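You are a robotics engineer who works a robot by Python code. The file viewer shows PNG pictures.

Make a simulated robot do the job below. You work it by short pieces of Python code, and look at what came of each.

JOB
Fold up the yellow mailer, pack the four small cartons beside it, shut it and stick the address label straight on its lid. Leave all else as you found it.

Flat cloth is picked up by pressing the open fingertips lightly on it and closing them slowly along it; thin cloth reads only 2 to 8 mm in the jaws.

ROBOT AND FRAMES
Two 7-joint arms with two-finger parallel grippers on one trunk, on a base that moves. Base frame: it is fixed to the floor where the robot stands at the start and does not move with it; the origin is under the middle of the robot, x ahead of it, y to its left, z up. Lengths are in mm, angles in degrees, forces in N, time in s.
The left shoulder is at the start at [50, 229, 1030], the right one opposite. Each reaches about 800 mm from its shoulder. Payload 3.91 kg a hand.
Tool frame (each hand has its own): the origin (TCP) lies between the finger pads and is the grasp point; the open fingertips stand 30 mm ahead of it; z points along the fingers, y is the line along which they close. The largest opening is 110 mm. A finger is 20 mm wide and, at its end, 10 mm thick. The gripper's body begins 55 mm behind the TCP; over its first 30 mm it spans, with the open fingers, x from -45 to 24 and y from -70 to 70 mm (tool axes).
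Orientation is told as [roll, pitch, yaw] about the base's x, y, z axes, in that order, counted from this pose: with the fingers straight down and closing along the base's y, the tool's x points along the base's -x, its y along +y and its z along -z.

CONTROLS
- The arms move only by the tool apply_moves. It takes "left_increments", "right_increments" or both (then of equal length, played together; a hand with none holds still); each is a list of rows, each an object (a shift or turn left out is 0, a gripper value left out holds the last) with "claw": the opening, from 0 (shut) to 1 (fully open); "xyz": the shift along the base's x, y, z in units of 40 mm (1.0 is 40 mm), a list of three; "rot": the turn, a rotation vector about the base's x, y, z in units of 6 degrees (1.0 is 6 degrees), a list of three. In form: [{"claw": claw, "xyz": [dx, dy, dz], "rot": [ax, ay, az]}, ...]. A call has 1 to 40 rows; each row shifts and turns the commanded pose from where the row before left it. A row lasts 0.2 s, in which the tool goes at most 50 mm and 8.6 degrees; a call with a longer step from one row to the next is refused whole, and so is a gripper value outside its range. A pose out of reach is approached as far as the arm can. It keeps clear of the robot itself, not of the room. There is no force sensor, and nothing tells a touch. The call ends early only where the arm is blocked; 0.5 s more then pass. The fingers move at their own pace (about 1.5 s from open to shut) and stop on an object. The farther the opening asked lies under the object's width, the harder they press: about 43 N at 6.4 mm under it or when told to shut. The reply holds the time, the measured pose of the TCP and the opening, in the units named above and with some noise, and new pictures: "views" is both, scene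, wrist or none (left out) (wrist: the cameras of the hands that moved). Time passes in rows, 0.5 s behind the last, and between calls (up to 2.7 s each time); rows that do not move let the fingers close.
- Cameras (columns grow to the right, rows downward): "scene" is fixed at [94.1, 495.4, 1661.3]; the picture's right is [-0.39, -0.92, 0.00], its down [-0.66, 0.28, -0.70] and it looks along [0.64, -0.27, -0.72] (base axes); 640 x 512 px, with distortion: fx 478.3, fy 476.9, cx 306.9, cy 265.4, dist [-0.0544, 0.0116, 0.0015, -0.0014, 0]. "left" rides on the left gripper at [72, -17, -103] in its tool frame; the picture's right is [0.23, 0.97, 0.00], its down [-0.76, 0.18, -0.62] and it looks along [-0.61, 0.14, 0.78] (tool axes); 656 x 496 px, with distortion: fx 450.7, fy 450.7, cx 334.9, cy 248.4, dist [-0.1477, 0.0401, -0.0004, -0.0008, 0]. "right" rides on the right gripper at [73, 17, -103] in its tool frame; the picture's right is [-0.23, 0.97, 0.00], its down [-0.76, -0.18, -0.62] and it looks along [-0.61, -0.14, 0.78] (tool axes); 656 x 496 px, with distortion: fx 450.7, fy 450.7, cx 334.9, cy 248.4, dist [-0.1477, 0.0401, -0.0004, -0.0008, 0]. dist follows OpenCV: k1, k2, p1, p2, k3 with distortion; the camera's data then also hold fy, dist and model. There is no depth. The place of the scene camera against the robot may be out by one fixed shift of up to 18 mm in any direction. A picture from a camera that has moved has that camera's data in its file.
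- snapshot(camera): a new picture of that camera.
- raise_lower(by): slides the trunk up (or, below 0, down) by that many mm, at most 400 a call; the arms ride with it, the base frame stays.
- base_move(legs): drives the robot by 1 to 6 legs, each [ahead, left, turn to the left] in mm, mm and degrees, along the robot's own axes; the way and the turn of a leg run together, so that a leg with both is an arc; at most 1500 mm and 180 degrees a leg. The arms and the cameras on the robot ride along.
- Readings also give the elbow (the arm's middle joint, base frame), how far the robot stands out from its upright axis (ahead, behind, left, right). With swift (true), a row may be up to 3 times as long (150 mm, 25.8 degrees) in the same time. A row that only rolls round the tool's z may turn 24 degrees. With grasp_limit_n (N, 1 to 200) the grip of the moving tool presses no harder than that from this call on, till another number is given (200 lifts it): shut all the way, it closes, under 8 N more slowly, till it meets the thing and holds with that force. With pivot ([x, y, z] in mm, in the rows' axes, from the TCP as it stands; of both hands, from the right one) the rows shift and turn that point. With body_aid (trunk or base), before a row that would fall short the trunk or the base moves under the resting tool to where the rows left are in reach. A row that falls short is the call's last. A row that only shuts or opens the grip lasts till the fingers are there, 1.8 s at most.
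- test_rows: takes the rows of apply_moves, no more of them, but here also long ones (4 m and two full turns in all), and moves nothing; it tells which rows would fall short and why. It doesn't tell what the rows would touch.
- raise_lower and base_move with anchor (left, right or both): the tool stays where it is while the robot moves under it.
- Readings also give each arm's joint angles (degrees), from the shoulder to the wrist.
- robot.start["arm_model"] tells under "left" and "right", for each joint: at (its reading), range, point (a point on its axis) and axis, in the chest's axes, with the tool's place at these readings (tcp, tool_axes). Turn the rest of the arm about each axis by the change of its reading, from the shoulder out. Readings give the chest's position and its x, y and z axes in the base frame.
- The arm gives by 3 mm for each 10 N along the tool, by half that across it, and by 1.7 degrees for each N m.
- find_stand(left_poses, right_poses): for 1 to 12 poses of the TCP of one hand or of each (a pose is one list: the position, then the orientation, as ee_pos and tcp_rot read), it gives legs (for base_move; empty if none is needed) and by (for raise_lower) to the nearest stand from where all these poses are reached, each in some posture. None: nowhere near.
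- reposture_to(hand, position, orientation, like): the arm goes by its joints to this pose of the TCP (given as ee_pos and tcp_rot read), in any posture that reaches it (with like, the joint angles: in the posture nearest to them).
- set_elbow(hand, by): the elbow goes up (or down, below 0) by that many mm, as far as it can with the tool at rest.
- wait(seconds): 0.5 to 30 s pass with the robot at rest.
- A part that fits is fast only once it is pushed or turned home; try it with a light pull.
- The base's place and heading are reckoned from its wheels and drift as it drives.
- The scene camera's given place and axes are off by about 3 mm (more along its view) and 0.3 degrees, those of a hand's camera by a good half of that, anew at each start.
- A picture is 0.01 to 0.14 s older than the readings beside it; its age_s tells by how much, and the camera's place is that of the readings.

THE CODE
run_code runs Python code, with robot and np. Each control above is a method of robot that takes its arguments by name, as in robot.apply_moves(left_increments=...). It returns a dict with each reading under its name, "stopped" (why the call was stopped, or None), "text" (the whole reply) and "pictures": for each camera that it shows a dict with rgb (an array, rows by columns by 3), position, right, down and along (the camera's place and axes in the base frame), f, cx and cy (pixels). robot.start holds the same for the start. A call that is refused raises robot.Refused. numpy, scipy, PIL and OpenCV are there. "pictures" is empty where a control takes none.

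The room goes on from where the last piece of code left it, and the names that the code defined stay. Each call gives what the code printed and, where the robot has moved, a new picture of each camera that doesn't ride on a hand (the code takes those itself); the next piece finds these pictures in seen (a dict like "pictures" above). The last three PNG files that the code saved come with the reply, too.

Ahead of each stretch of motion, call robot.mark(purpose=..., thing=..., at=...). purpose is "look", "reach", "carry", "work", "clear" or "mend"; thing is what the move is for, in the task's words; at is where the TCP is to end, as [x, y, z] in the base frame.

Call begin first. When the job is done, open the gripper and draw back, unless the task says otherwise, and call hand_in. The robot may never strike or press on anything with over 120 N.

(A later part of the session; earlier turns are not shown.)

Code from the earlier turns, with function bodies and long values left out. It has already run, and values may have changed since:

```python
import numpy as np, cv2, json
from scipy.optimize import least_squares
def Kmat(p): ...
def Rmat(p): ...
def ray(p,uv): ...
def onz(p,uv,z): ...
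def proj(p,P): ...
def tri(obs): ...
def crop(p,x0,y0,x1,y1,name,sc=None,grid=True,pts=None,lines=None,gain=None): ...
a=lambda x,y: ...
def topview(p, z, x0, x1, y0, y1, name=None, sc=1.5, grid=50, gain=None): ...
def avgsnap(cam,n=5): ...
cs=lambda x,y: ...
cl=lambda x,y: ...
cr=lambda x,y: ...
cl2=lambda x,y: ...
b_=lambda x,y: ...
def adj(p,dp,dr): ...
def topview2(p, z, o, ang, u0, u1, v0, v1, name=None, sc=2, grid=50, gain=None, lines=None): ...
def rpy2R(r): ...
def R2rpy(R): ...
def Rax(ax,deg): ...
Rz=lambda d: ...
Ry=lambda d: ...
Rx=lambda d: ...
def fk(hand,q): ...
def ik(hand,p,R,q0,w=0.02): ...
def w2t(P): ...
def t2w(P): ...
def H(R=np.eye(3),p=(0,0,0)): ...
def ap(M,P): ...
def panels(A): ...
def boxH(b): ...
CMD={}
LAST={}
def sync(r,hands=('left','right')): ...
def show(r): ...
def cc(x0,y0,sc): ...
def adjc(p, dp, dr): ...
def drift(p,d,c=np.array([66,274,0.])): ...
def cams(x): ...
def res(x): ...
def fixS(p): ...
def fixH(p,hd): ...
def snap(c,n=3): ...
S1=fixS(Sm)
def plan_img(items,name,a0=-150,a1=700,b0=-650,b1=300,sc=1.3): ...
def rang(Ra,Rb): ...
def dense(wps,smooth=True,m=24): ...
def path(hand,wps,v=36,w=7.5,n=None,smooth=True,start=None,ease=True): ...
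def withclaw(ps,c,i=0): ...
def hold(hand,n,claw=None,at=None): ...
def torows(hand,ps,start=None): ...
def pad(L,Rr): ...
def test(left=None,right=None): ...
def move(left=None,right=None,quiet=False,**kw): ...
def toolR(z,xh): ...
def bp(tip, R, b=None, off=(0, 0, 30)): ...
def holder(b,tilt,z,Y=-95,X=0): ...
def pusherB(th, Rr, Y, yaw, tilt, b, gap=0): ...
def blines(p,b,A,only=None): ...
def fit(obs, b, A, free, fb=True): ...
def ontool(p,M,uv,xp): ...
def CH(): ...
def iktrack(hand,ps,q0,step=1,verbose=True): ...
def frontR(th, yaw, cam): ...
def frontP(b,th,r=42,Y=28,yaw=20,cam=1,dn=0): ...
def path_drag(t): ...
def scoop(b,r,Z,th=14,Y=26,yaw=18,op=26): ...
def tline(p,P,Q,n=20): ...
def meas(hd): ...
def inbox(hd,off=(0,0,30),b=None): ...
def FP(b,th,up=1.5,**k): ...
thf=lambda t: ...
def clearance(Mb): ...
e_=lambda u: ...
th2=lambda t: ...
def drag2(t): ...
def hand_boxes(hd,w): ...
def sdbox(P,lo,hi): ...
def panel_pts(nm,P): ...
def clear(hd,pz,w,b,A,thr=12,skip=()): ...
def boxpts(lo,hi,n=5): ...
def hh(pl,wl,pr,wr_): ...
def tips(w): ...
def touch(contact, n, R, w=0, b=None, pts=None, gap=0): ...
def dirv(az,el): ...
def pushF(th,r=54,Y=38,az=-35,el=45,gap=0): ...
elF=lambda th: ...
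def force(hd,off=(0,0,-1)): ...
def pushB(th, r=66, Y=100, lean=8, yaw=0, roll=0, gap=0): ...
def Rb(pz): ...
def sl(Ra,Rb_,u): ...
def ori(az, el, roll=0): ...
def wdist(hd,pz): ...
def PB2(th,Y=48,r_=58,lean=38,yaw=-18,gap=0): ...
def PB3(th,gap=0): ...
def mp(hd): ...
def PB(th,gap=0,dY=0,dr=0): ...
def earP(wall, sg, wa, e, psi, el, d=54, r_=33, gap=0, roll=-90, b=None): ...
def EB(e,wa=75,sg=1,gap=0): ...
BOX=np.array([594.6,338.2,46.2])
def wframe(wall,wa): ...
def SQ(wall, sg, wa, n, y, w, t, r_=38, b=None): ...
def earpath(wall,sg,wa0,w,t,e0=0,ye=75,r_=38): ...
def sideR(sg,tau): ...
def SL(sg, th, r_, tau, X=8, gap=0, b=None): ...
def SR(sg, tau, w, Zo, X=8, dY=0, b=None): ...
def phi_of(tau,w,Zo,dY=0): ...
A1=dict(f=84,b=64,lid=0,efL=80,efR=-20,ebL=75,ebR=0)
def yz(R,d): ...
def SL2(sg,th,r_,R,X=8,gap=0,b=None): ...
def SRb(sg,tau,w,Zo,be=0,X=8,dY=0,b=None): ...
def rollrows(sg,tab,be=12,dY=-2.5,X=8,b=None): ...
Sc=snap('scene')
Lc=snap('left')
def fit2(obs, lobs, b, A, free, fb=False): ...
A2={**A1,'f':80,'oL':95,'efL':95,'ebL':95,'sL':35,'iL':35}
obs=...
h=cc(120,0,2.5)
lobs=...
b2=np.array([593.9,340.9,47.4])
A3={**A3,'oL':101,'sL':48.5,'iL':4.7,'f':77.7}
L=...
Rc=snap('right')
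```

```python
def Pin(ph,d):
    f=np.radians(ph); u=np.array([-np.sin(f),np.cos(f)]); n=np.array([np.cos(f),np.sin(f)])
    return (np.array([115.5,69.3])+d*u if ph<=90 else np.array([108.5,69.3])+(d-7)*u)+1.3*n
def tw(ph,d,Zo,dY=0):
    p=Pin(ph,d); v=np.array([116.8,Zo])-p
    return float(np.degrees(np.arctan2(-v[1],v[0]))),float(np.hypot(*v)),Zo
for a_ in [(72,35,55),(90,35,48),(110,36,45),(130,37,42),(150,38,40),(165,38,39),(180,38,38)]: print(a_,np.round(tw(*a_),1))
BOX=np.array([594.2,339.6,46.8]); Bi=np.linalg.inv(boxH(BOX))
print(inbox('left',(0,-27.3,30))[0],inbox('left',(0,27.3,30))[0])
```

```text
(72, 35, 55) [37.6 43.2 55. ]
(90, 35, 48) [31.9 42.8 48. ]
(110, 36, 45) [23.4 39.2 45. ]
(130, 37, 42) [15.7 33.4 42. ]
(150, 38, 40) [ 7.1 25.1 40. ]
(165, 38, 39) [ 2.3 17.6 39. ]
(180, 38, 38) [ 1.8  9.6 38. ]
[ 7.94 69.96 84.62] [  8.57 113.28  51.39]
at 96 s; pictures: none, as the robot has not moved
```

```python
P4=[SRb(1,37,48,50.5,1,dY=-1)+[48],SRb(1,36,43,52,0,dY=0.5)+[43]]
r=move(left=P4)
print(force('right'),force('left'),inbox('left',(0,-r['left_width']/2,30))[0],inbox('left',(0,r['left_width']/2,30))[0])
A3={**A3,'oL':90,'sL':70,'iL':5,'efL':90,'ebL':90}
Sc=snap('scene'); Lc=snap('left')
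crop(Sc,120,190,400,512,'s.png',3,lines=blines(Sc,BOX,A3))
crop(Sc,210,310,330,430,'s2.png',8)
crop(Lc,0,0,656,496,'l.png',1.5,lines=blines(Lc,BOX,A3,only=['oL','iL','ebL']))
```

```text
t 96.3 stopped None
left [516.2 425.2 956.1] [-37.   -0.3  46.7] w 44.3 err [ 2.21 -0.69  5.19] [-0.47 -0.93 -0.1 ] q [ 119.   30. -111.  106.  -74.   42.  -80.] elb [ 230.  719. 1159.]
right [638.1 301.2 896.4] [  0.1 -10.4  46.9] w 75.3 err [-0.68  0.42  7.29] [ 0.36 -0.2   0.11] q [ 109.   33. -110.   84.  -76.   73. -160.] elb [ 480.   13. 1113.]
[ 3.7   5.26 28.36] [  6.7  -21.32  31.07] [ 9.   79.71 83.47] [  9.2  115.09  56.81]
at 96 s; pictures: scene, s.png, s2.png, l.png
```

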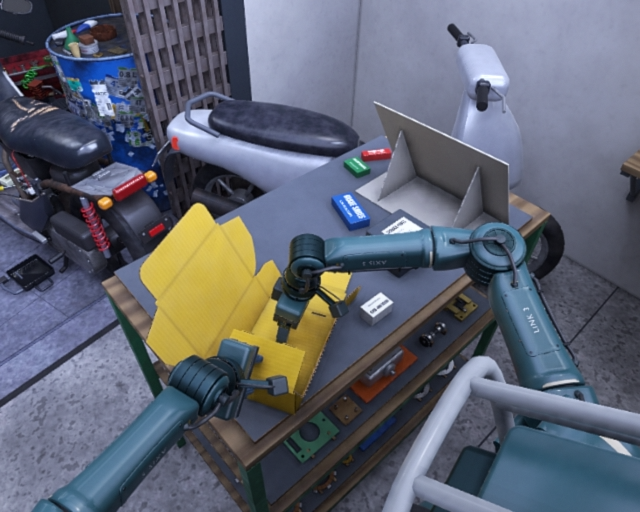

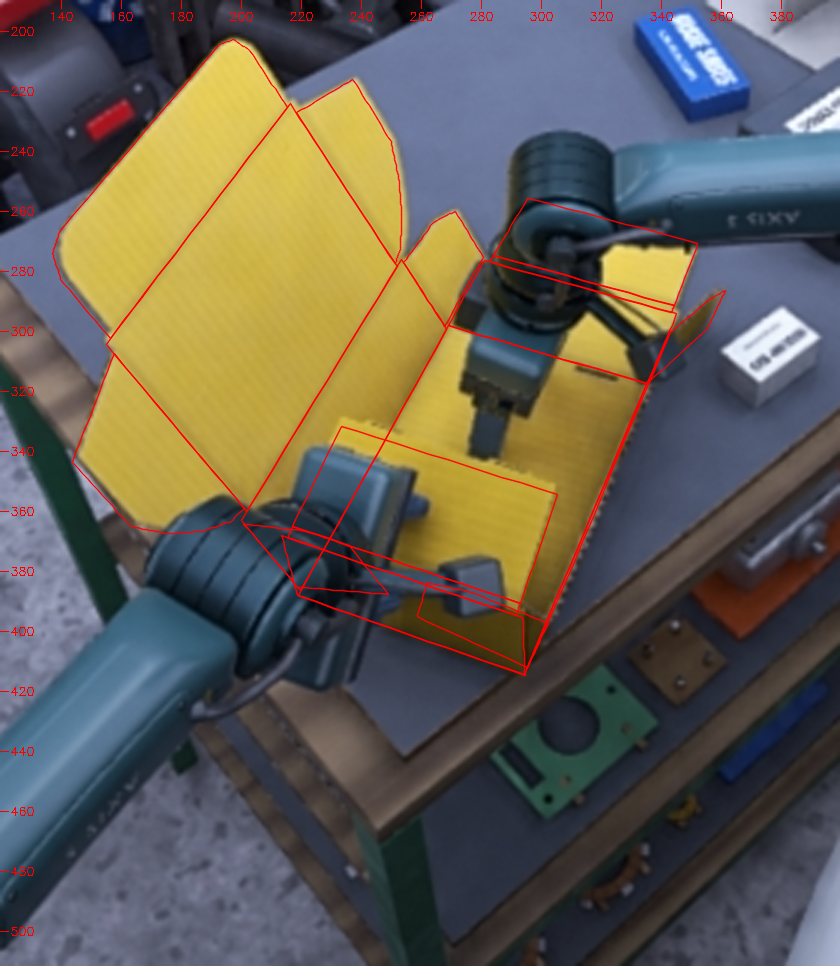

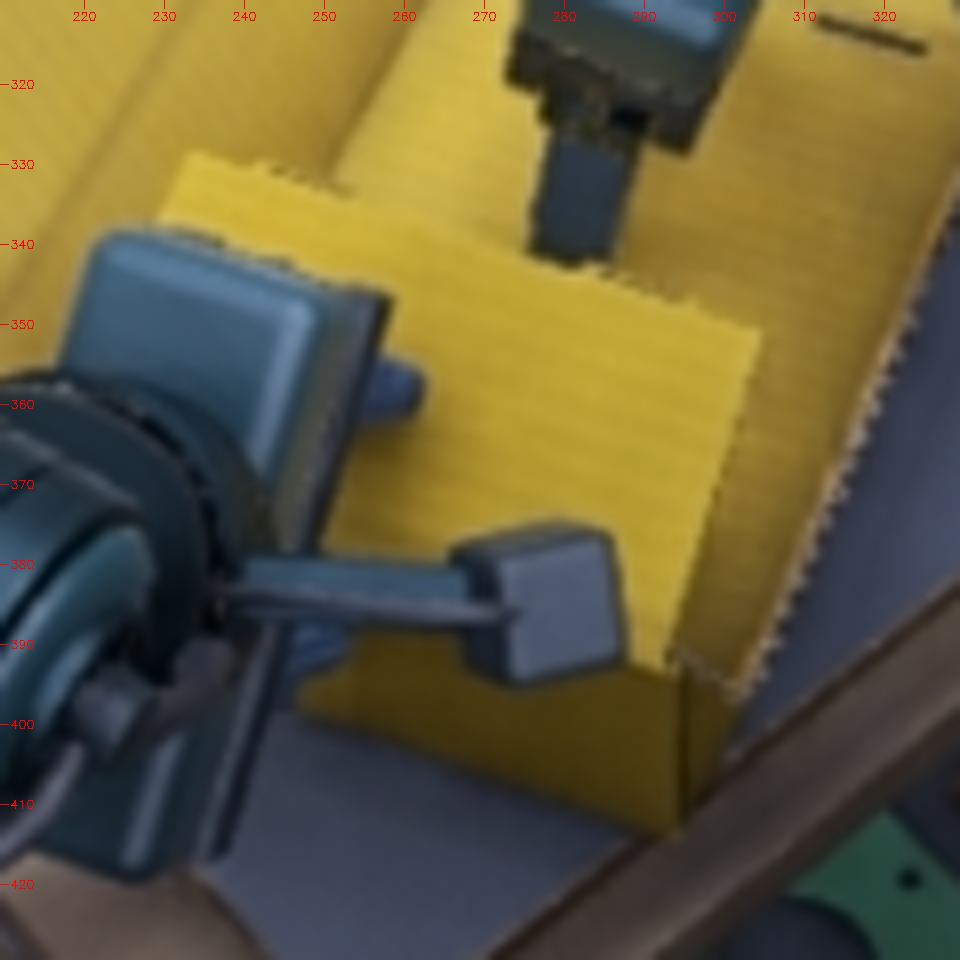

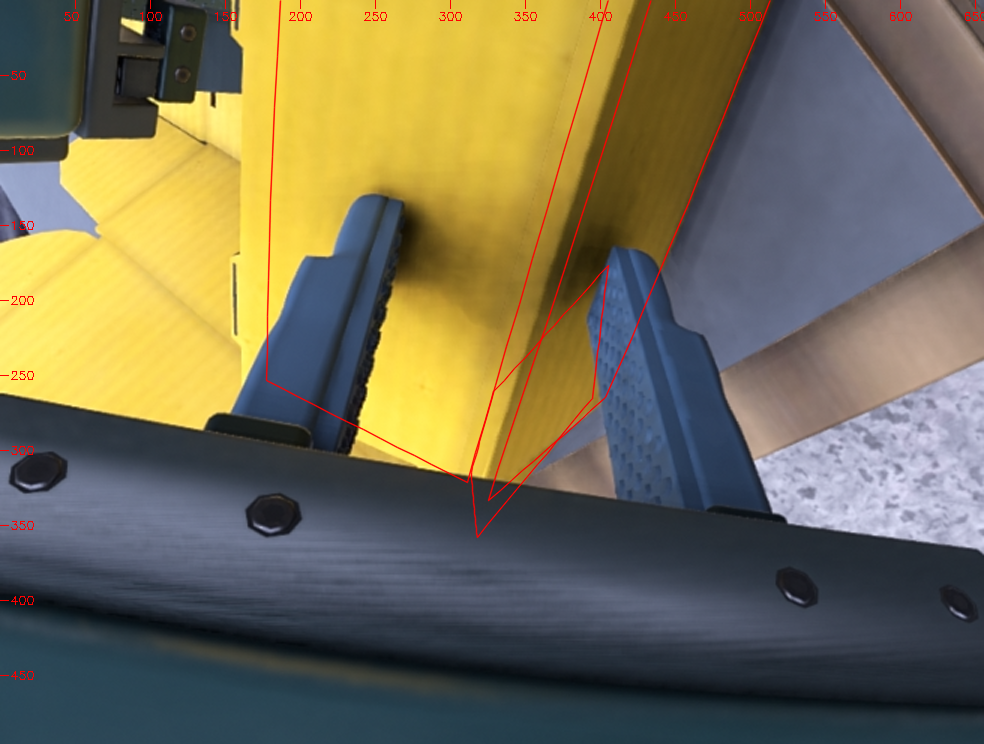

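```python
crop(Lc,120,0,560,340,'l.png',2.5)
crop(Sc,125,190,285,380,'s.png',6)
```

```text
at 96 s; pictures: l.png, s.png
```

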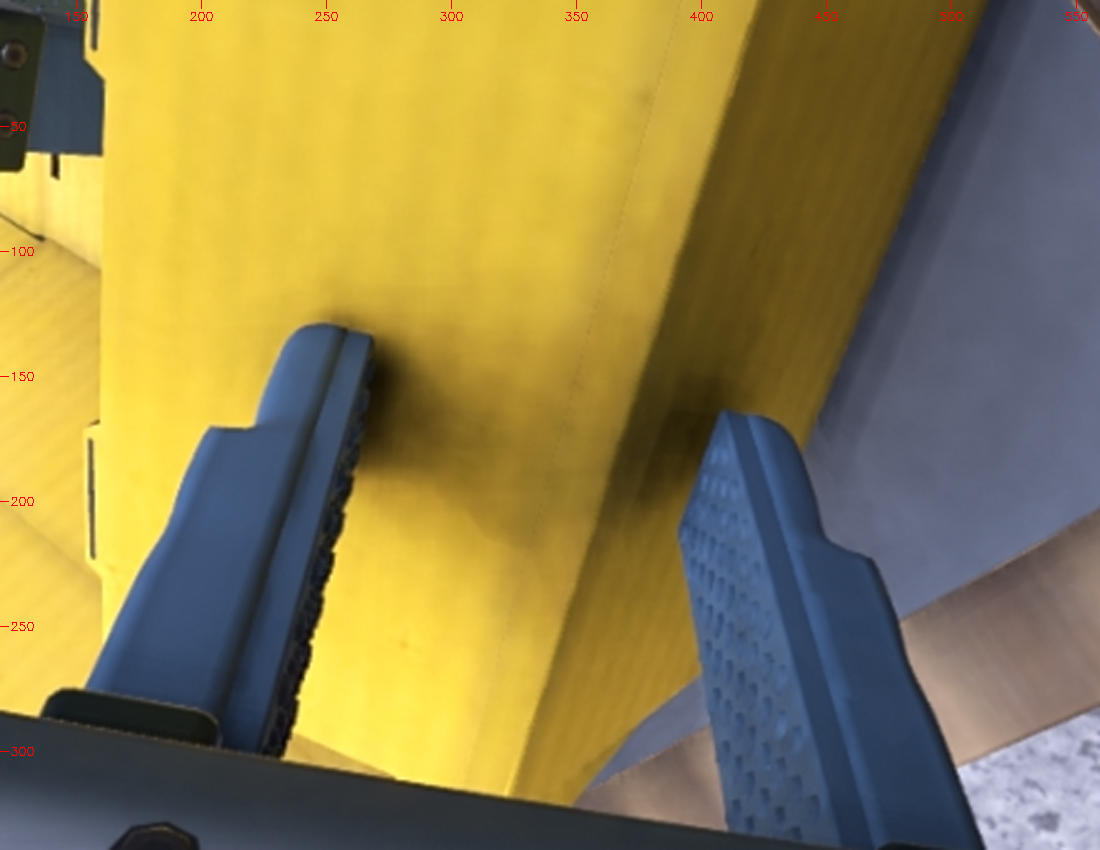

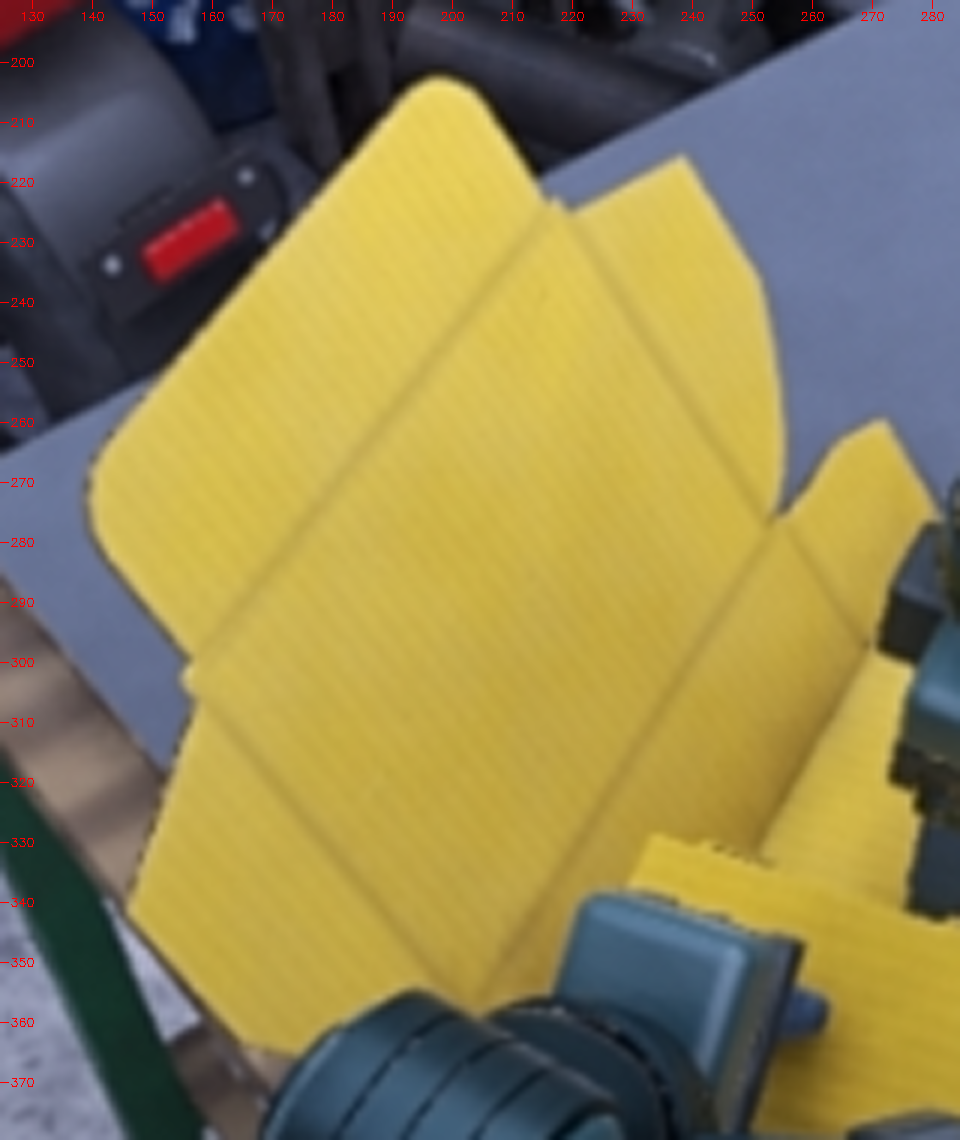

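```python
h=cc(210,310,8)
obs=[(Sc,h(762,330),'iL',(-69,66)),(Sc,h(187,152),'iL',(69,66)),(Sc,h(683,837),'oL',(-75,0)),(Sc,h(745,697),'f',(-68,112))]
h=cc(125,190,6)
obs+=[(Sc,h(556,198),'lid',(143.5,-105)),(Sc,h(180,680),'lid',(143.5,105)),(Sc,h(868,640),'b',(0,-112)),(Sc,h(780,520),'b',(69,-112))]
h=cc(120,0,2.5)
lobs=[(Lc,h(755,0),'oL',(0,68),(1,68)),(Lc,h(510,790),'oL',(0,68),(1,68)),(Lc,h(682,0),'iL',(0,0),(1,0)),(Lc,h(475,720),'iL',(0,0),(1,0)),(Lc,h(103,100),'iL',(0,66),(1,66)),(Lc,h(101,400),'iL',(0,66),(1,66)),(Lc,h(990,0),'oL',(0,0),(1,0)),(Lc,h(815,420),'oL',(0,0),(1,0))]
b2,A3=fit2(obs,lobs,BOX,A3,['oL','sL','iL','f','b','lid'],fb=True)
# where would the back ear touch the inner wall?
Pn=panels(A3); Mi=np.linalg.inv(Pn['iL'][0])
for e in (85,90,95,100,105,110,115):
    M,P=panels({**A3,'ebL':e})['ebL']; Q=ap(M,P[[2,3,4]]); print(e,Q[:2].round(),ap(Mi,Q)[:2,1:].round(1).tolist())
```

```text
box [594.2 340.2  46.5] {'oL': 93.3, 'sL': 58.4, 'iL': 6.6, 'f': 76.6, 'b': 66.2, 'lid': -2.7} res [ 0.2  0.6 -0.1 -0.3 -1.1  0.5 -0.3  0.7 -0.3  1.3  0.5  0.9 -0.7  3.1 -0.1 -0.3 -0.2 -2.1  0.4  1.7  0.6 -0.6 -0.7 -0.5]
85 [[ 30. 118.  76.]
 [ 58. 116.  77.]] [[-10.7, -7.8], [-8.4, -7.7]]
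90 [[ 29. 112.  76.]
 [ 57. 112.  77.]] [[-4.9, -5.6], [-4.6, -6.3]]
95 [[ 30. 106.  76.]
 [ 58. 108.  77.]] [[0.9, -3.2], [-0.9, -4.7]]
100 [[ 30. 100.  75.]
 [ 58. 104.  76.]] [[6.5, -0.6], [2.7, -3.0]]
105 [[ 32.  93.  75.]
 [ 59. 100.  76.]] [[11.9, 2.2], [6.2, -1.3]]
110 [[33. 88. 74.]
 [60. 96. 75.]] [[17.2, 5.1], [9.6, 0.6]]
115 [[35. 82. 73.]
 [61. 93. 75.]] [[22.2, 8.1], [12.8, 2.6]]
at 96 s; pictures: none, as the robot has not moved
```

```python
print(LAST['text']); print({k:v for k,v in LAST.items() if k not in ('text','pictures')})
print(robot.start['text'][:3000])
crop(Sc,340,300,640,512,'s.png',4,gain=.7)
crop(S1,340,300,640,512,'s2.png',4,gain=.7)
```

```text
t: 96.3
left_ee_pos: [516.2, 425.2, 956.1]
left_tcp_rot: [-37.0, -0.3, 46.7]
left_width: 44.3
left_joint angles: [119.1, 29.9, -111.4, 105.7, -73.8, 41.7, -79.6]
left_elbow: [230.1, 719.1, 1159.2]
right_ee_pos: [638.1, 301.2, 896.4]
right_tcp_rot: [0.1, -10.4, 46.9]
right_width: 75.3
right_joint angles: [109.0, 32.8, -109.6, 84.2, -76.5, 73.2, -160.2]
right_elbow: [480.2, 13.2, 1113.3]
left joints allow a turn about the tool's z of: [90.0, -300.0]
trunk travel left (down, up): [-250.0, 253.0]
robot x, y, heading: [66.1, 274.6, 18.5]
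stands out: [591.0, 295.0, 433.0, 452.0]
chest position: [63.0, 277.0, 1030.2]
chest axes: [[0.9488, 0.3159, 0.0018], [-0.3159, 0.9488, -0.0003], [-0.0018, -0.0003, 1.0]]
{'stopped': None, 't': 96.3, 'left_ee_pos': [516.2, 425.2, 956.1], 'left_tcp_rot': [-37.0, -0.3, 46.7], 'left_width': 44.3, 'left_joint angles': [119.1, 29.9, -111.4, 105.7, -73.8, 41.7, -79.6], 'left_elbow': [230.1, 719.1, 1159.2], 'right_ee_pos': [638.1, 301.2, 896.4], 'right_tcp_rot': [0.1, -10.4, 46.9], 'right_width': 75.3, 'right_joint angles': [109.0, 32.8, -109.6, 84.2, -76.5, 73.2, -160.2], 'right_elbow': [480.2, 13.2, 1113.3], "left joints allow a turn about the tool's z of": [90.0, -300.0], 'trunk travel left (down, up)': [-250.0, 253.0], 'robot x, y, heading': [66.1, 274.6, 18.5], 'stands out': [591.0, 295.0, 433.0, 452.0], 'chest position': [63.0, 277.0, 1030.2], 'chest axes': [[0.9488, 0.3159, 0.0018], [-0.3159, 0.9488, -0.0003], [-0.0018, -0.0003, 1.0]]}
t: 0.0
left_ee_pos: [289.4, 201.9, 1150.3]
left_tcp_rot: [0.1, 0.0, 0.0]
left_width: 109.6
left_joint angles: [-9.2, 138.2, 53.3, 107.7, -32.1, 100.8, -128.2]
left_elbow: [99.4, 422.4, 1269.6]
right_ee_pos: [352.2, -20.5, 1100.1]
right_tcp_rot: [-0.1, 0.0, 0.0]
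right_width: 110.0
right_joint angles: [112.5, 14.3, -67.2, 92.9, -64.3, 115.2, -91.0]
right_elbow: [328.8, -289.2, 1154.6]
trunk travel left (down, up): [-250.0, 253.0]
robot x, y, heading: [1.5, -3.6, -0.2]
stands out: [404.0, 295.0, 496.0, 352.0]
chest position: [-0.9, -0.7, 1029.6]
chest axes: [[1.0, 0.0, 0.0], [0.0, 1.0, 0.0], [0.0, 0.0, 1.0]]
at 96 s; pictures: s.png, s2.png
```

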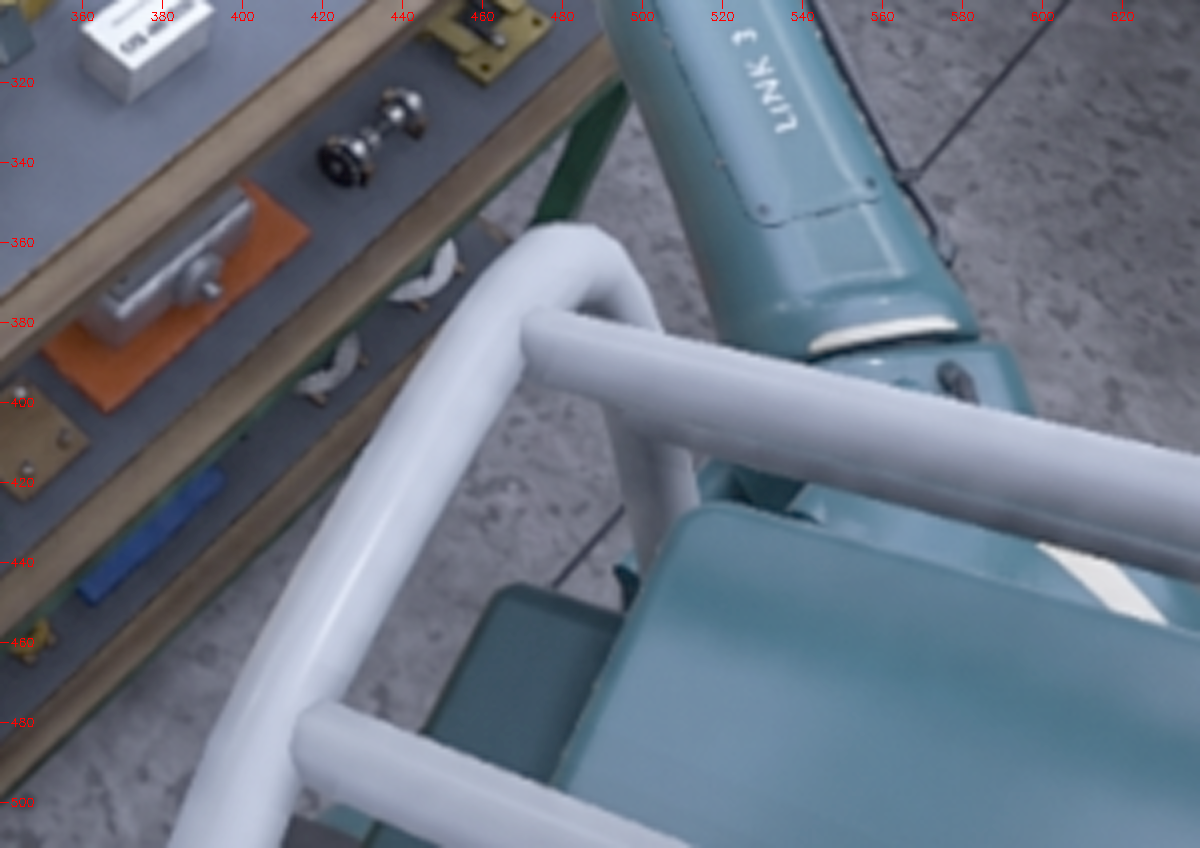

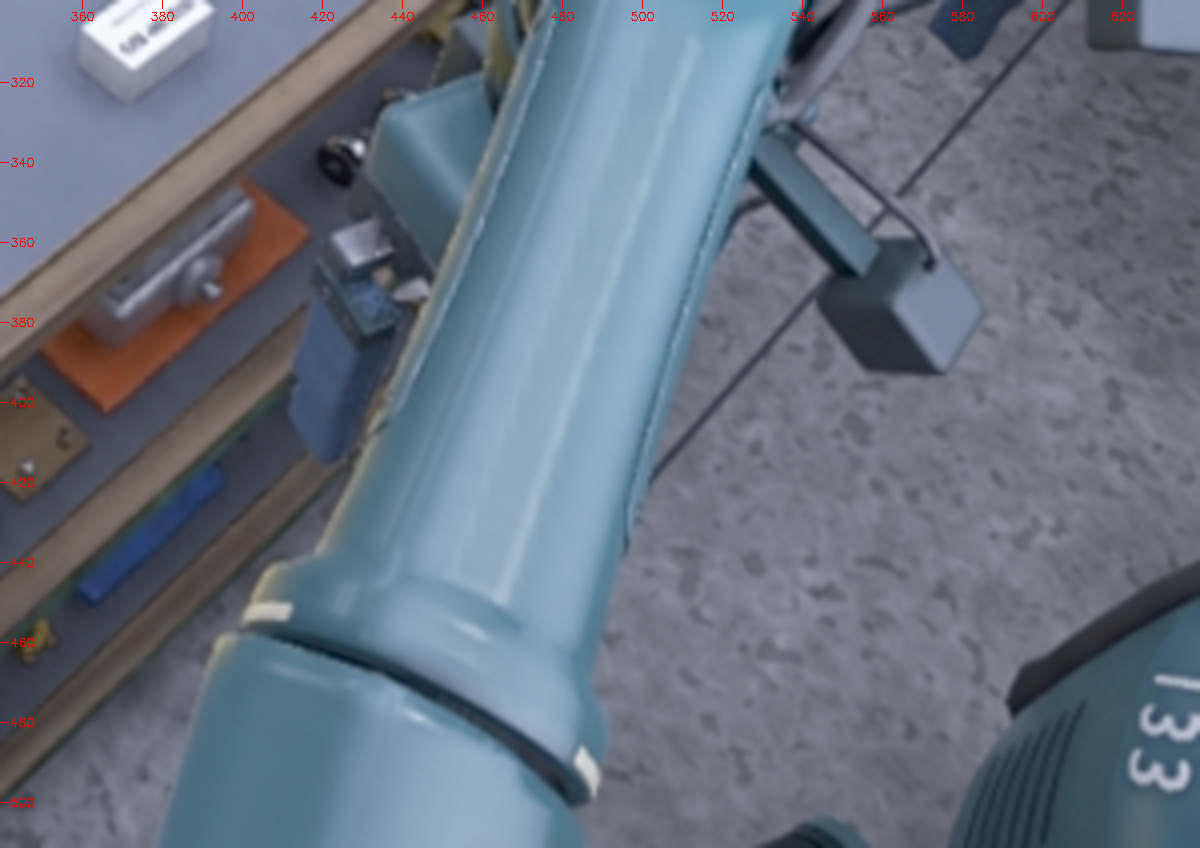

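```python
h=cc(340,300,4)
for z in (60,120,200,300):
    P=[np.ravel(onz(S1,h(*q),z))[:2] for q in [(1010,712),(1008,695),(1025,665),(1100,615),(1200,562)]]
    print(z,np.round(P).tolist(),np.round(np.linalg.norm(P,axis=1)))
    P=[np.ravel(onz(S1,h(*q),z))[:2] for q in [(945,845),(975,775),(1010,715)]]
    print('   shell',np.round(P).tolist(),np.round(np.linalg.norm(P,axis=1)))
    P=[w2t(np.ravel(onz(Sc,h(*q),z)))[:2]-[-408,-43] for q in [(292,820),(330,835),(360,848),(335,805)]]
    print('   now',np.round(P).tolist())
for z in (100,150,200,250):
    print(z,[w2t(np.ravel(onz(Sc,h(*q),z))).round().tolist() for q in [(0,790),(250,560),(380,430)]])
crop(Sc,380,440,520,512,'s.png',8,gain=.6)
crop(S1,500,400,640,512,'s2.png',8,gain=.6)
```

```text
60 [[241.0, -592.0], [252.0, -601.0], [265.0, -633.0], [271.0, -727.0], [269.0, -847.0]] [639. 652. 687. 775. 888.]
   shell [[183.0, -466.0], [214.0, -528.0], [239.0, -590.0]] [501. 569. 637.]
   now [[235.0, -369.0], [208.0, -383.0], [186.0, -393.0], [220.0, -403.0]]
120 [[235.0, -551.0], [246.0, -560.0], [258.0, -591.0], [264.0, -680.0], [262.0, -796.0]] [599. 611. 645. 730. 838.]
   shell [[179.0, -430.0], [209.0, -489.0], [233.0, -549.0]] [466. 532. 597.]
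   now [[230.0, -348.0], [204.0, -361.0], [182.0, -370.0], [215.0, -380.0]]
200 [[227.0, -496.0], [237.0, -504.0], [249.0, -534.0], [255.0, -619.0], [253.0, -728.0]] [546. 557. 589. 669. 771.]
   shell [[174.0, -381.0], [203.0, -437.0], [225.0, -495.0]] [419. 482. 543.]
   now [[223.0, -319.0], [198.0, -331.0], [178.0, -340.0], [209.0, -350.0]]
300 [[217.0, -428.0], [227.0, -435.0], [238.0, -463.0], [243.0, -542.0], [242.0, -644.0]] [480. 491. 520. 594. 688.]
   shell [[168.0, -321.0], [195.0, -373.0], [216.0, -426.0]] [362. 421. 478.]
   now [[213.0, -283.0], [190.0, -294.0], [172.0, -303.0], [200.0, -312.0]]
100 [[-11.0, -246.0, -762.0], [-16.0, -532.0, -762.0], [-14.0, -708.0, -762.0]]
150 [[-21.0, -233.0, -712.0], [-26.0, -509.0, -712.0], [-24.0, -680.0, -712.0]]
200 [[-30.0, -220.0, -662.0], [-36.0, -487.0, -662.0], [-34.0, -652.0, -662.0]]
250 [[-40.0, -207.0, -612.0], [-46.0, -465.0, -612.0], [-44.0, -624.0, -612.0]]
at 96 s; pictures: s.png, s2.png
```

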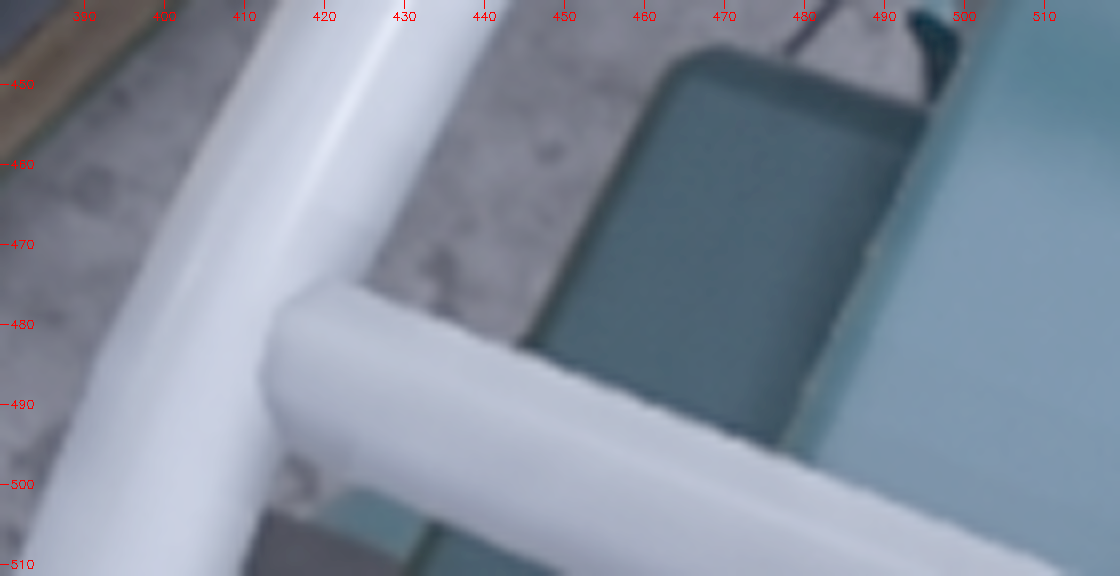

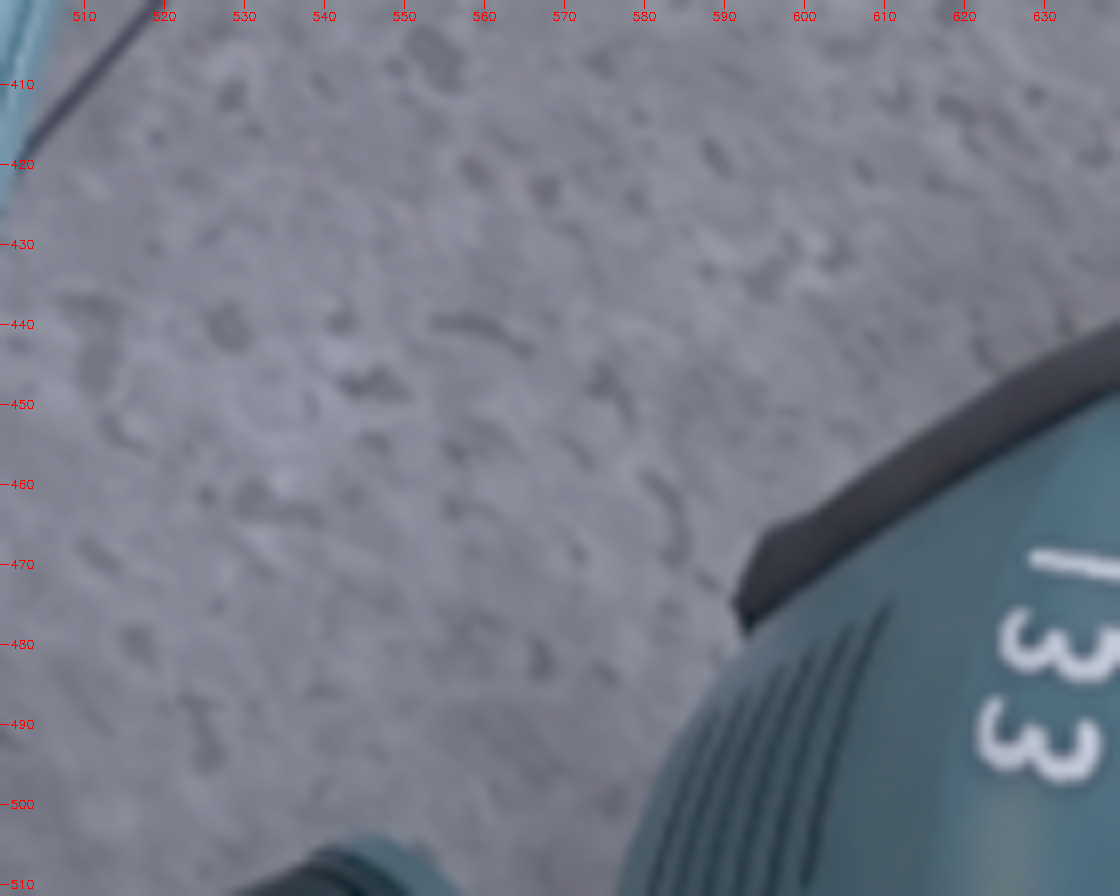

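```python
BOX=np.array([594.2,340.0,46.5]); Bi=np.linalg.inv(boxH(BOX))
A3={**A3,'efL':95,'ebL':108,'efR':-20,'ebR':0}
def Edge(b_,l_,w_,r_=80):
    M,P=panels({**A3,'b':b_,'lid':l_,'wR':w_})['wR']; return ap(M,[r_,-60,0])
def hookp(E,R,s=35,gap=0): return bp(E,R,off=(-11-gap,0,30-s))
for az,el in [(35,-20),(30,-18),(25,-15)]:
    Rh=ori(az,el,0)
    print(az,el,[round(wdist('right',hookp(Edge(*q),Rh,gap=g))) for q,g in [((66,-2.7,0),10),((66,-2.7,0),0),((87,12,22),0)]])
Rh=ori(32,-20,0); E0=Edge(66,-2.7,0); print(E0,Edge(77,5,12),Edge(87,12,22))
R0=Rb(CMD['right']); t0=inbox('right')[0]; print(t0)
wp=[bp(t0+[0,-3,45],R0),bp([10,-120,105],sl(R0,Rh,.3)),bp([55,-195,135],sl(R0,Rh,.75)),hookp(E0,Rh,s=-15,gap=16),hookp(E0,Rh,s=35,gap=10)]
Q1=path('right',wp,v=40,w=8.2)
Q2=path('right',[hookp(E0,Rh,35,0),hookp(Edge(77,5,12),Rh,35,-1),hookp(Edge(85,10,19),Rh,35,-2)],v=18,start=Q1[-1])
o=iktrack('right',Q1+Q2,LAST['right_joint angles'],step=2)
for i,pz in enumerate(Q1): print(i,ap(Bi,pz[0]+30*pz[1][:,2]).round(),clear('right',pz,max(0,76-14*max(0,i-1)),BOX,A3,thr=12),hh(CMD['left'],44,pz,30))
for q in [(77,5,12),(85,10,19),(88,14,24)]:
    Aq={**A3,'b':q[0],'lid':q[1],'wR':q[2]}
    print(q,clear('right',hookp(Edge(*q),Rh),0,BOX,Aq),[c for c in clear('left',CMD['left'],44,BOX,Aq,thr=20) if c[2] in('wL','lid','tk','b')])
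test(right=Q1+Q2)
```

```text
35 -20 [633, 624, 550]
30 -18 [617, 608, 534]
25 -15 [600, 591, 517]
[ 138.51 -165.    135.8 ] [  88.8  -163.69  149.49] [  43.4  -160.63  145.7 ]
[  7.49 -58.46   4.89]
0 [ 110.   33. -109.   83.  -75.   75. -161.] 0.0 elb [ 306. -381.   88.]
2 [ 115.   36. -107.   88.  -79.   74. -164.] 0.0 elb [ 288. -397.  107.]
4 [ 118.   45. -107.   98.  -89.   66. -169.] 0.0 elb [ 259. -434.  103.]
6 [ 140.   43. -140.  105.  -90.   36. -170.] 2.7 elb [ 213. -431.  171.]
8 [ 139.   49. -143.  108. -110.   23. -168.] 0.0 elb [ 200. -457.  149.]
10 [ 128.   59. -133.  106. -134.   14. -167.] 0.0 elb [ 194. -488.   94.]
12 [ 105.   65. -111.   99. -152.    2. -170.] 0.0 elb [ 196. -501.   32.]
14 [  93.   62.  -99.   85. -162.  -17. -170.] 18.1 elb [ 215. -492.    5.]
16 [  90.   47.  -98.   55. -162.  -45. -170.] 53.2 elb [ 277. -442.   -5.]
18 [  84.   19.  -95.    4. -162.  -76. -170.] 73.3 elb [ 348. -311.  -33.]
20 [  86.   14.  -96.    4. -162.  -70. -170.] 74.6 elb [ 355. -286.  -22.]
22 [  86.   15.  -96.    4. -162.  -74. -170.] 75.0 elb [ 354. -289.  -22.]
24 [  86.   17.  -95.    4. -162.  -80. -170.] 76.0 elb [ 351. -301.  -21.]
26 [  86.   19.  -93.    4. -162.  -86. -170.] 83.9 elb [ 348. -313.  -24.]
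27 [  85.   20.  -93.    4. -162.  -87. -170.] 86.2 elb [ 348. -315.  -25.]
0 [  7. -60.  19.] [] (76.1, 'tip-', 'body')
1 [  8. -62.  54.] [] (91.7, 'fin-', 'body')
2 [  9. -70.  69.] [] (99.0, 'fin-', 'body')
3 [  9. -82.  82.] [] (107.3, 'body', 'body')
4 [  8. -96.  92.] [] (115.8, 'body', 'body')
5 [   8. -109.  100.] [] (125.9, 'body', 'body')
6 [  10. -120.  105.] [] (136.2, 'body', 'body')
7 [  14. -130.  109.] [] (144.4, 'fin-', 'body')
8 [  18. -140.  114.] [] (152.7, 'tip-', 'body')
9 [  23. -150.  118.] [] (161.6, 'tip-', 'body')
10 [  28. -160.  122.] [] (171.9, 'tip-', 'body')
11 [  34. -170.  126.] [] (183.4, 'tip-', 'body')
12 [  41. -180.  129.] [] (196.0, 'tip-', 'body')
13 [  48. -188.  133.] [] (209.4, 'tip-', 'body')
14 [  57. -196.  135.] [] (223.5, 'tip-', 'body')
15 [  72. -203.  136.] [] (237.6, 'tip-', 'body')
16 [  94. -207.  133.] [] (251.6, 'tip-', 'body')
17 [ 117. -206.  131.] [] (262.6, 'tip-', 'body')
18 [ 138. -198.  130.] [(1.8, 'wrist', 'TABLE')] (269.2, 'tip-', 'body')
19 [ 165. -176.  141.] [(3.5, 'body', 'ebR'), (8.4, 'tip-', 'wR'), (10.8, 'wrist', 'TABLE'), (11.5, 'tip+', 'wR')] (255.6, 'tip-', 'body')
20 [ 178. -165.  148.] [(2.3, 'body', 'ebR'), (5.4, 'tip-', 'wR'), (5.6, 'fin-', 'wR'), (8.5, 'fin+', 'wR'), (9.4, 'tip+', 'wR')] (248.5, 'tip-', 'body')
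(77, 5, 12) [(-2.4, 'fin-', 'wR'), (-1.2, 'fin+', 'wR'), (0.8, 'tip-', 'wR'), (3.8, 'tip+', 'wR')] []
(85, 10, 19) [(-1.9, 'fin+', 'wR'), (-1.2, 'fin-', 'wR'), (2.4, 'tip-', 'wR'), (4.1, 'tip+', 'wR')] [(15.8, 'body', 'wL'), (17.8, 'body', 'lid')]
(88, 14, 24) [(-2.8, 'fin+', 'wR'), (-1.1, 'fin-', 'wR'), (3.2, 'tip-', 'wR'), (3.4, 'tip+', 'wR')] [(-3.3, 'body', 'wL'), (1.4, 'body', 'lid'), (9.9, 'wrist', 'wL')]
28 rows: right hand would fall short: row 15, 16, 17, 18, 19 (row 15: joint 5, 7 at its end (1 is at the shoulder); short by 4.0 mm and 3.0 degrees; another posture of the arm reaches the last pose; with body_aid the robot looks for a place from which the rows are in reach)
at 96 s; pictures: scene
```

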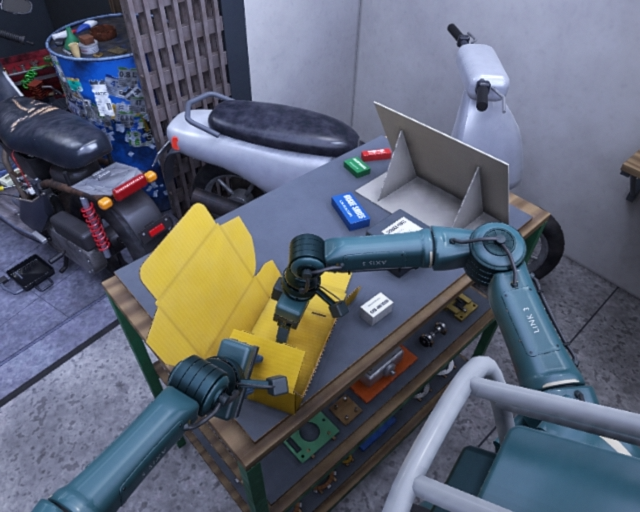

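```python
def hookg(E,R,s=35,gap=0):
    # closed fingers pass the wing's edge on its outer side; nearest side of the fingers touches the edge
    M,P=panels(A3)['wR']; e=M[:3,0]; n=np.cross(R[:,2],e); n/=np.linalg.norm(n)
    if n[1]>0: n=-n
    d=11*abs(n@R[:,0])+(10 if s<27 else 14)*abs(n@R[:,1])
    return bp(E+n*(d+gap),R,off=(0,0,30-s))
q0=LAST['right_joint angles']
for az,el,ro in [(30,20,0),(30,20,-45),(30,20,-90),(25,25,-45),(25,15,-90),(30,30,-90),(30,35,0)]:
    Rh=ori(az,el,ro)
    wp=[bp(t0+[0,-3,45],R0),bp([10,-120,105],sl(R0,Rh,.3)),bp([55,-195,135],sl(R0,Rh,.8)),hookg(E0,Rh,s=-15,gap=14),hookg(E0,Rh,s=35,gap=8)]
    Q1=path('right',wp,v=40,w=8.2)
    Q2=path('right',[hookg(E0,Rh,35,0),hookg(Edge(77,5,12),Rh,35,-1),hookg(Edge(85,10,19),Rh,35,-2)],v=18,start=Q1[-1])
    o=iktrack('right',Q1+Q2,q0,verbose=False)
    print(az,el,ro,len(Q1),round(wdist('right',Q1[-1])),'maxerr',round(max(e for q,e in o),1),np.round(o[len(Q1)-1][0]),np.round(o[-1][0]))
```

```text
30 20 0 19 611 maxerr 62.2 [  94.   13. -131.    4. -162.  -70. -170.] [  96.   18. -132.    4. -162.  -86. -170.]
30 20 -45 24 615 maxerr 148.6 [  99.    9. -145.    4. -162.  -66. -170.] [ 103.   14. -145.    4. -162.  -83. -170.]
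30 20 -90 23 613 maxerr 1.5 [ 92.  15. -92.   8. -21.  68. -79.] [ 98.  47. -96.  63. -25.  47. -67.]
25 25 -45 24 604 maxerr 139.5 [  99.    9. -145.    4. -162.  -66. -170.] [ 102.   14. -145.    4. -162.  -83. -170.]
25 15 -90 24 596 maxerr 0.0 [ 92.  28. -94.  33. -17.  49. -77.] [ 97.  51. -98.  70. -20.  37. -70.]
30 30 -90 23 620 maxerr 6.4 [ 95.  14. -97.   8. -28.  69. -72.] [ 104.   44. -102.   61.  -33.   52.  -59.]
30 35 0 19 623 maxerr 93.8 [  98.   11. -145.    5. -162.  -71. -164.] [ 100.   16. -145.    4. -162.  -88. -164.]
at 96 s; pictures: none, as the robot has not moved
```

```python
Rh=ori(27,15,-90)
wp=[bp(t0+[0,-3,45],R0),bp([5,-115,110],sl(R0,Rh,.3)),bp([50,-195,135],sl(R0,Rh,.85)),hookg(E0,Rh,s=-20,gap=14),hookg(E0,Rh,s=33,gap=6)]
Q1=path('right',wp,v=42,w=8.4)
Q2=path('right',[hookg(E0,Rh,33,0),hookg(Edge(76,5,13),Rh,33,-1),hookg(Edge(84,9,22),Rh,33,-2)],v=18,start=Q1[-1])
o=iktrack('right',Q1+Q2,q0,step=3)
for i,pz in enumerate(Q1):
    if i%2==0 or i>len(Q1)-5: print(i,ap(Bi,pz[0]+30*pz[1][:,2]).round(),clear('right',pz,max(0,76-14*max(0,i-1)),BOX,A3,thr=15),hh(CMD['left'],44,pz,30))
for q in [(76,5,13),(84,9,22)]:
    Aq={**A3,'b':q[0],'lid':q[1],'wR':q[2]}
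    print(q,clear('right',hookg(Edge(*q),Rh,33),0,BOX,Aq))
test(right=Q1+Q2)
```

```text
0 [ 110.   33. -109.   83.  -75.   75. -161.] 0.0 elb [ 306. -381.   89.]
3 [ 112.   33. -104.   71.  -63.   85. -158.] 0.0 elb [ 302. -382.   99.]
6 [ 110.   34. -102.   55.  -51.   91. -151.] 0.0 elb [ 305. -385.   86.]
9 [ 105.   34.  -99.   44.  -42.   93. -139.] 0.0 elb [ 308. -388.   68.]
12 [ 102.   38.  -97.   41.  -33.   89. -124.] 0.0 elb [ 303. -403.   50.]
15 [  99.   42.  -95.   44.  -25.   79. -107.] 0.0 elb [ 290. -423.   34.]
18 [ 96.  44. -95.  46. -19.  66. -90.] 0.0 elb [ 285. -431.   23.]
21 [ 93.  30. -95.  34. -15.  53. -78.] 0.0 elb [ 329. -366.   13.]
24 [ 94.  34. -96.  45. -16.  46. -75.] 0.0 elb [ 318. -385.   17.]
27 [ 97.  45. -98.  61. -17.  42. -73.] 0.0 elb [ 282. -434.   25.]
29 [ 98.  50. -98.  68. -18.  40. -72.] 0.0 elb [ 264. -453.   26.]
0 [  7. -60.  20.] [] (76.4, 'tip-', 'body')
2 [  6. -67.  71.] [] (111.8, 'fin-', 'body')
4 [  4. -88.  95.] [] (136.1, 'tip-', 'tip+')
6 [   4. -110.  108.] [] (163.9, 'tip-', 'tip+')
8 [   8. -125.  114.] [] (184.6, 'tip-', 'tip+')
10 [  13. -139.  120.] [] (205.5, 'tip-', 'tip+')
12 [  18. -152.  125.] [] (220.0, 'tip-', 'tip-')
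14 [  27. -167.  130.] [] (229.9, 'tip-', 'tip-')
16 [  39. -184.  133.] [] (243.1, 'tip-', 'tip-')
18 [  63. -201.  136.] [] (260.2, 'tip-', 'tip-')
19 [  94. -203.  136.] [] (268.1, 'tip-', 'tip-')
20 [ 127. -198.  136.] [] (265.2, 'tip-', 'body')
21 [ 161. -180.  128.] [(11.3, 'tip-', 'wR'), (13.8, 'fin-', 'wR')] (246.6, 'tip-', 'body')
22 [ 176. -170.  123.] [(4.0, 'fin-', 'wR'), (10.0, 'tip-', 'wR')] (238.4, 'tip-', 'body')
(76, 5, 13) [(-1.1, 'fin-', 'wR'), (6.6, 'tip-', 'wR')]
(84, 9, 22) [(-1.0, 'fin-', 'wR'), (4.3, 'tip-', 'wR')]
30 rows: every row is in reach
at 96 s; pictures: scene
```

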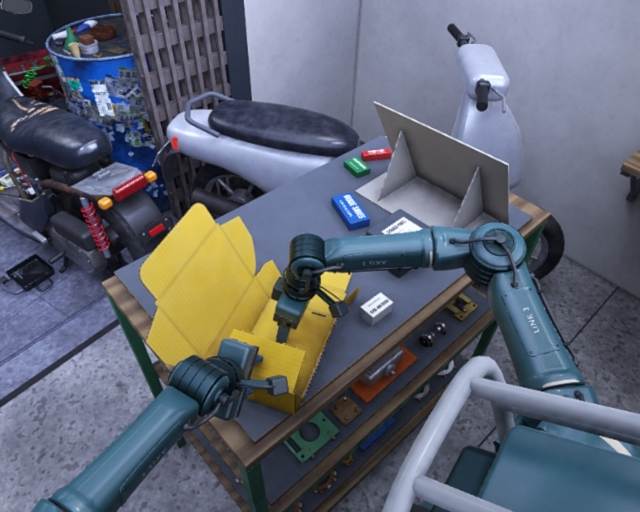

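```python
robot.mark(purpose='reach',thing='right wing of the mailer lid',at=[float(v) for v in Q1[-1][0]])
Lup=[[CMD['left'][0]+[0,0,2.5],CMD['left'][1],None]]
Q1[1][2]=0
r=move(left=Lup,right=Q1[:20])
print(force('left'),inbox('left',(0,-r['left_width']/2,30))[0],inbox('left',(0,r['left_width']/2,30))[0])
Sc=snap('scene'); Rc=snap('right')
crop(Sc,120,190,400,512,'s.png',3,lines=blines(Sc,BOX,A3))
crop(Rc,0,0,656,496,'r.png',1.5,lines=blines(Rc,BOX,A3))
```

```text
t 100.7 stopped None
left [515.9 425.5 956.5] [-36.6  -0.3  46.8] w 44.0 err [ 1.91 -0.39  3.09] [-0.19 -0.64 -0.  ] q [ 120.   30. -111.  106.  -73.   43.  -80.] elb [ 228.  716. 1159.]
right [ 799.6  240.7 1007.8] [ 21.2  72.1 -79.5] w 0.1 err [-0.73  0.41  0.94] [ 0.12 -0.14 -0.3 ] q [ 95.  41. -94.  44. -18.  59. -84.] elb [ 475.  -26. 1051.]
[  6.87 -15.61  20.98] [ 8.36 80.1  83.53] [  8.32 115.43  57.3 ]
at 101 s; pictures: scene, s.png, r.png
```

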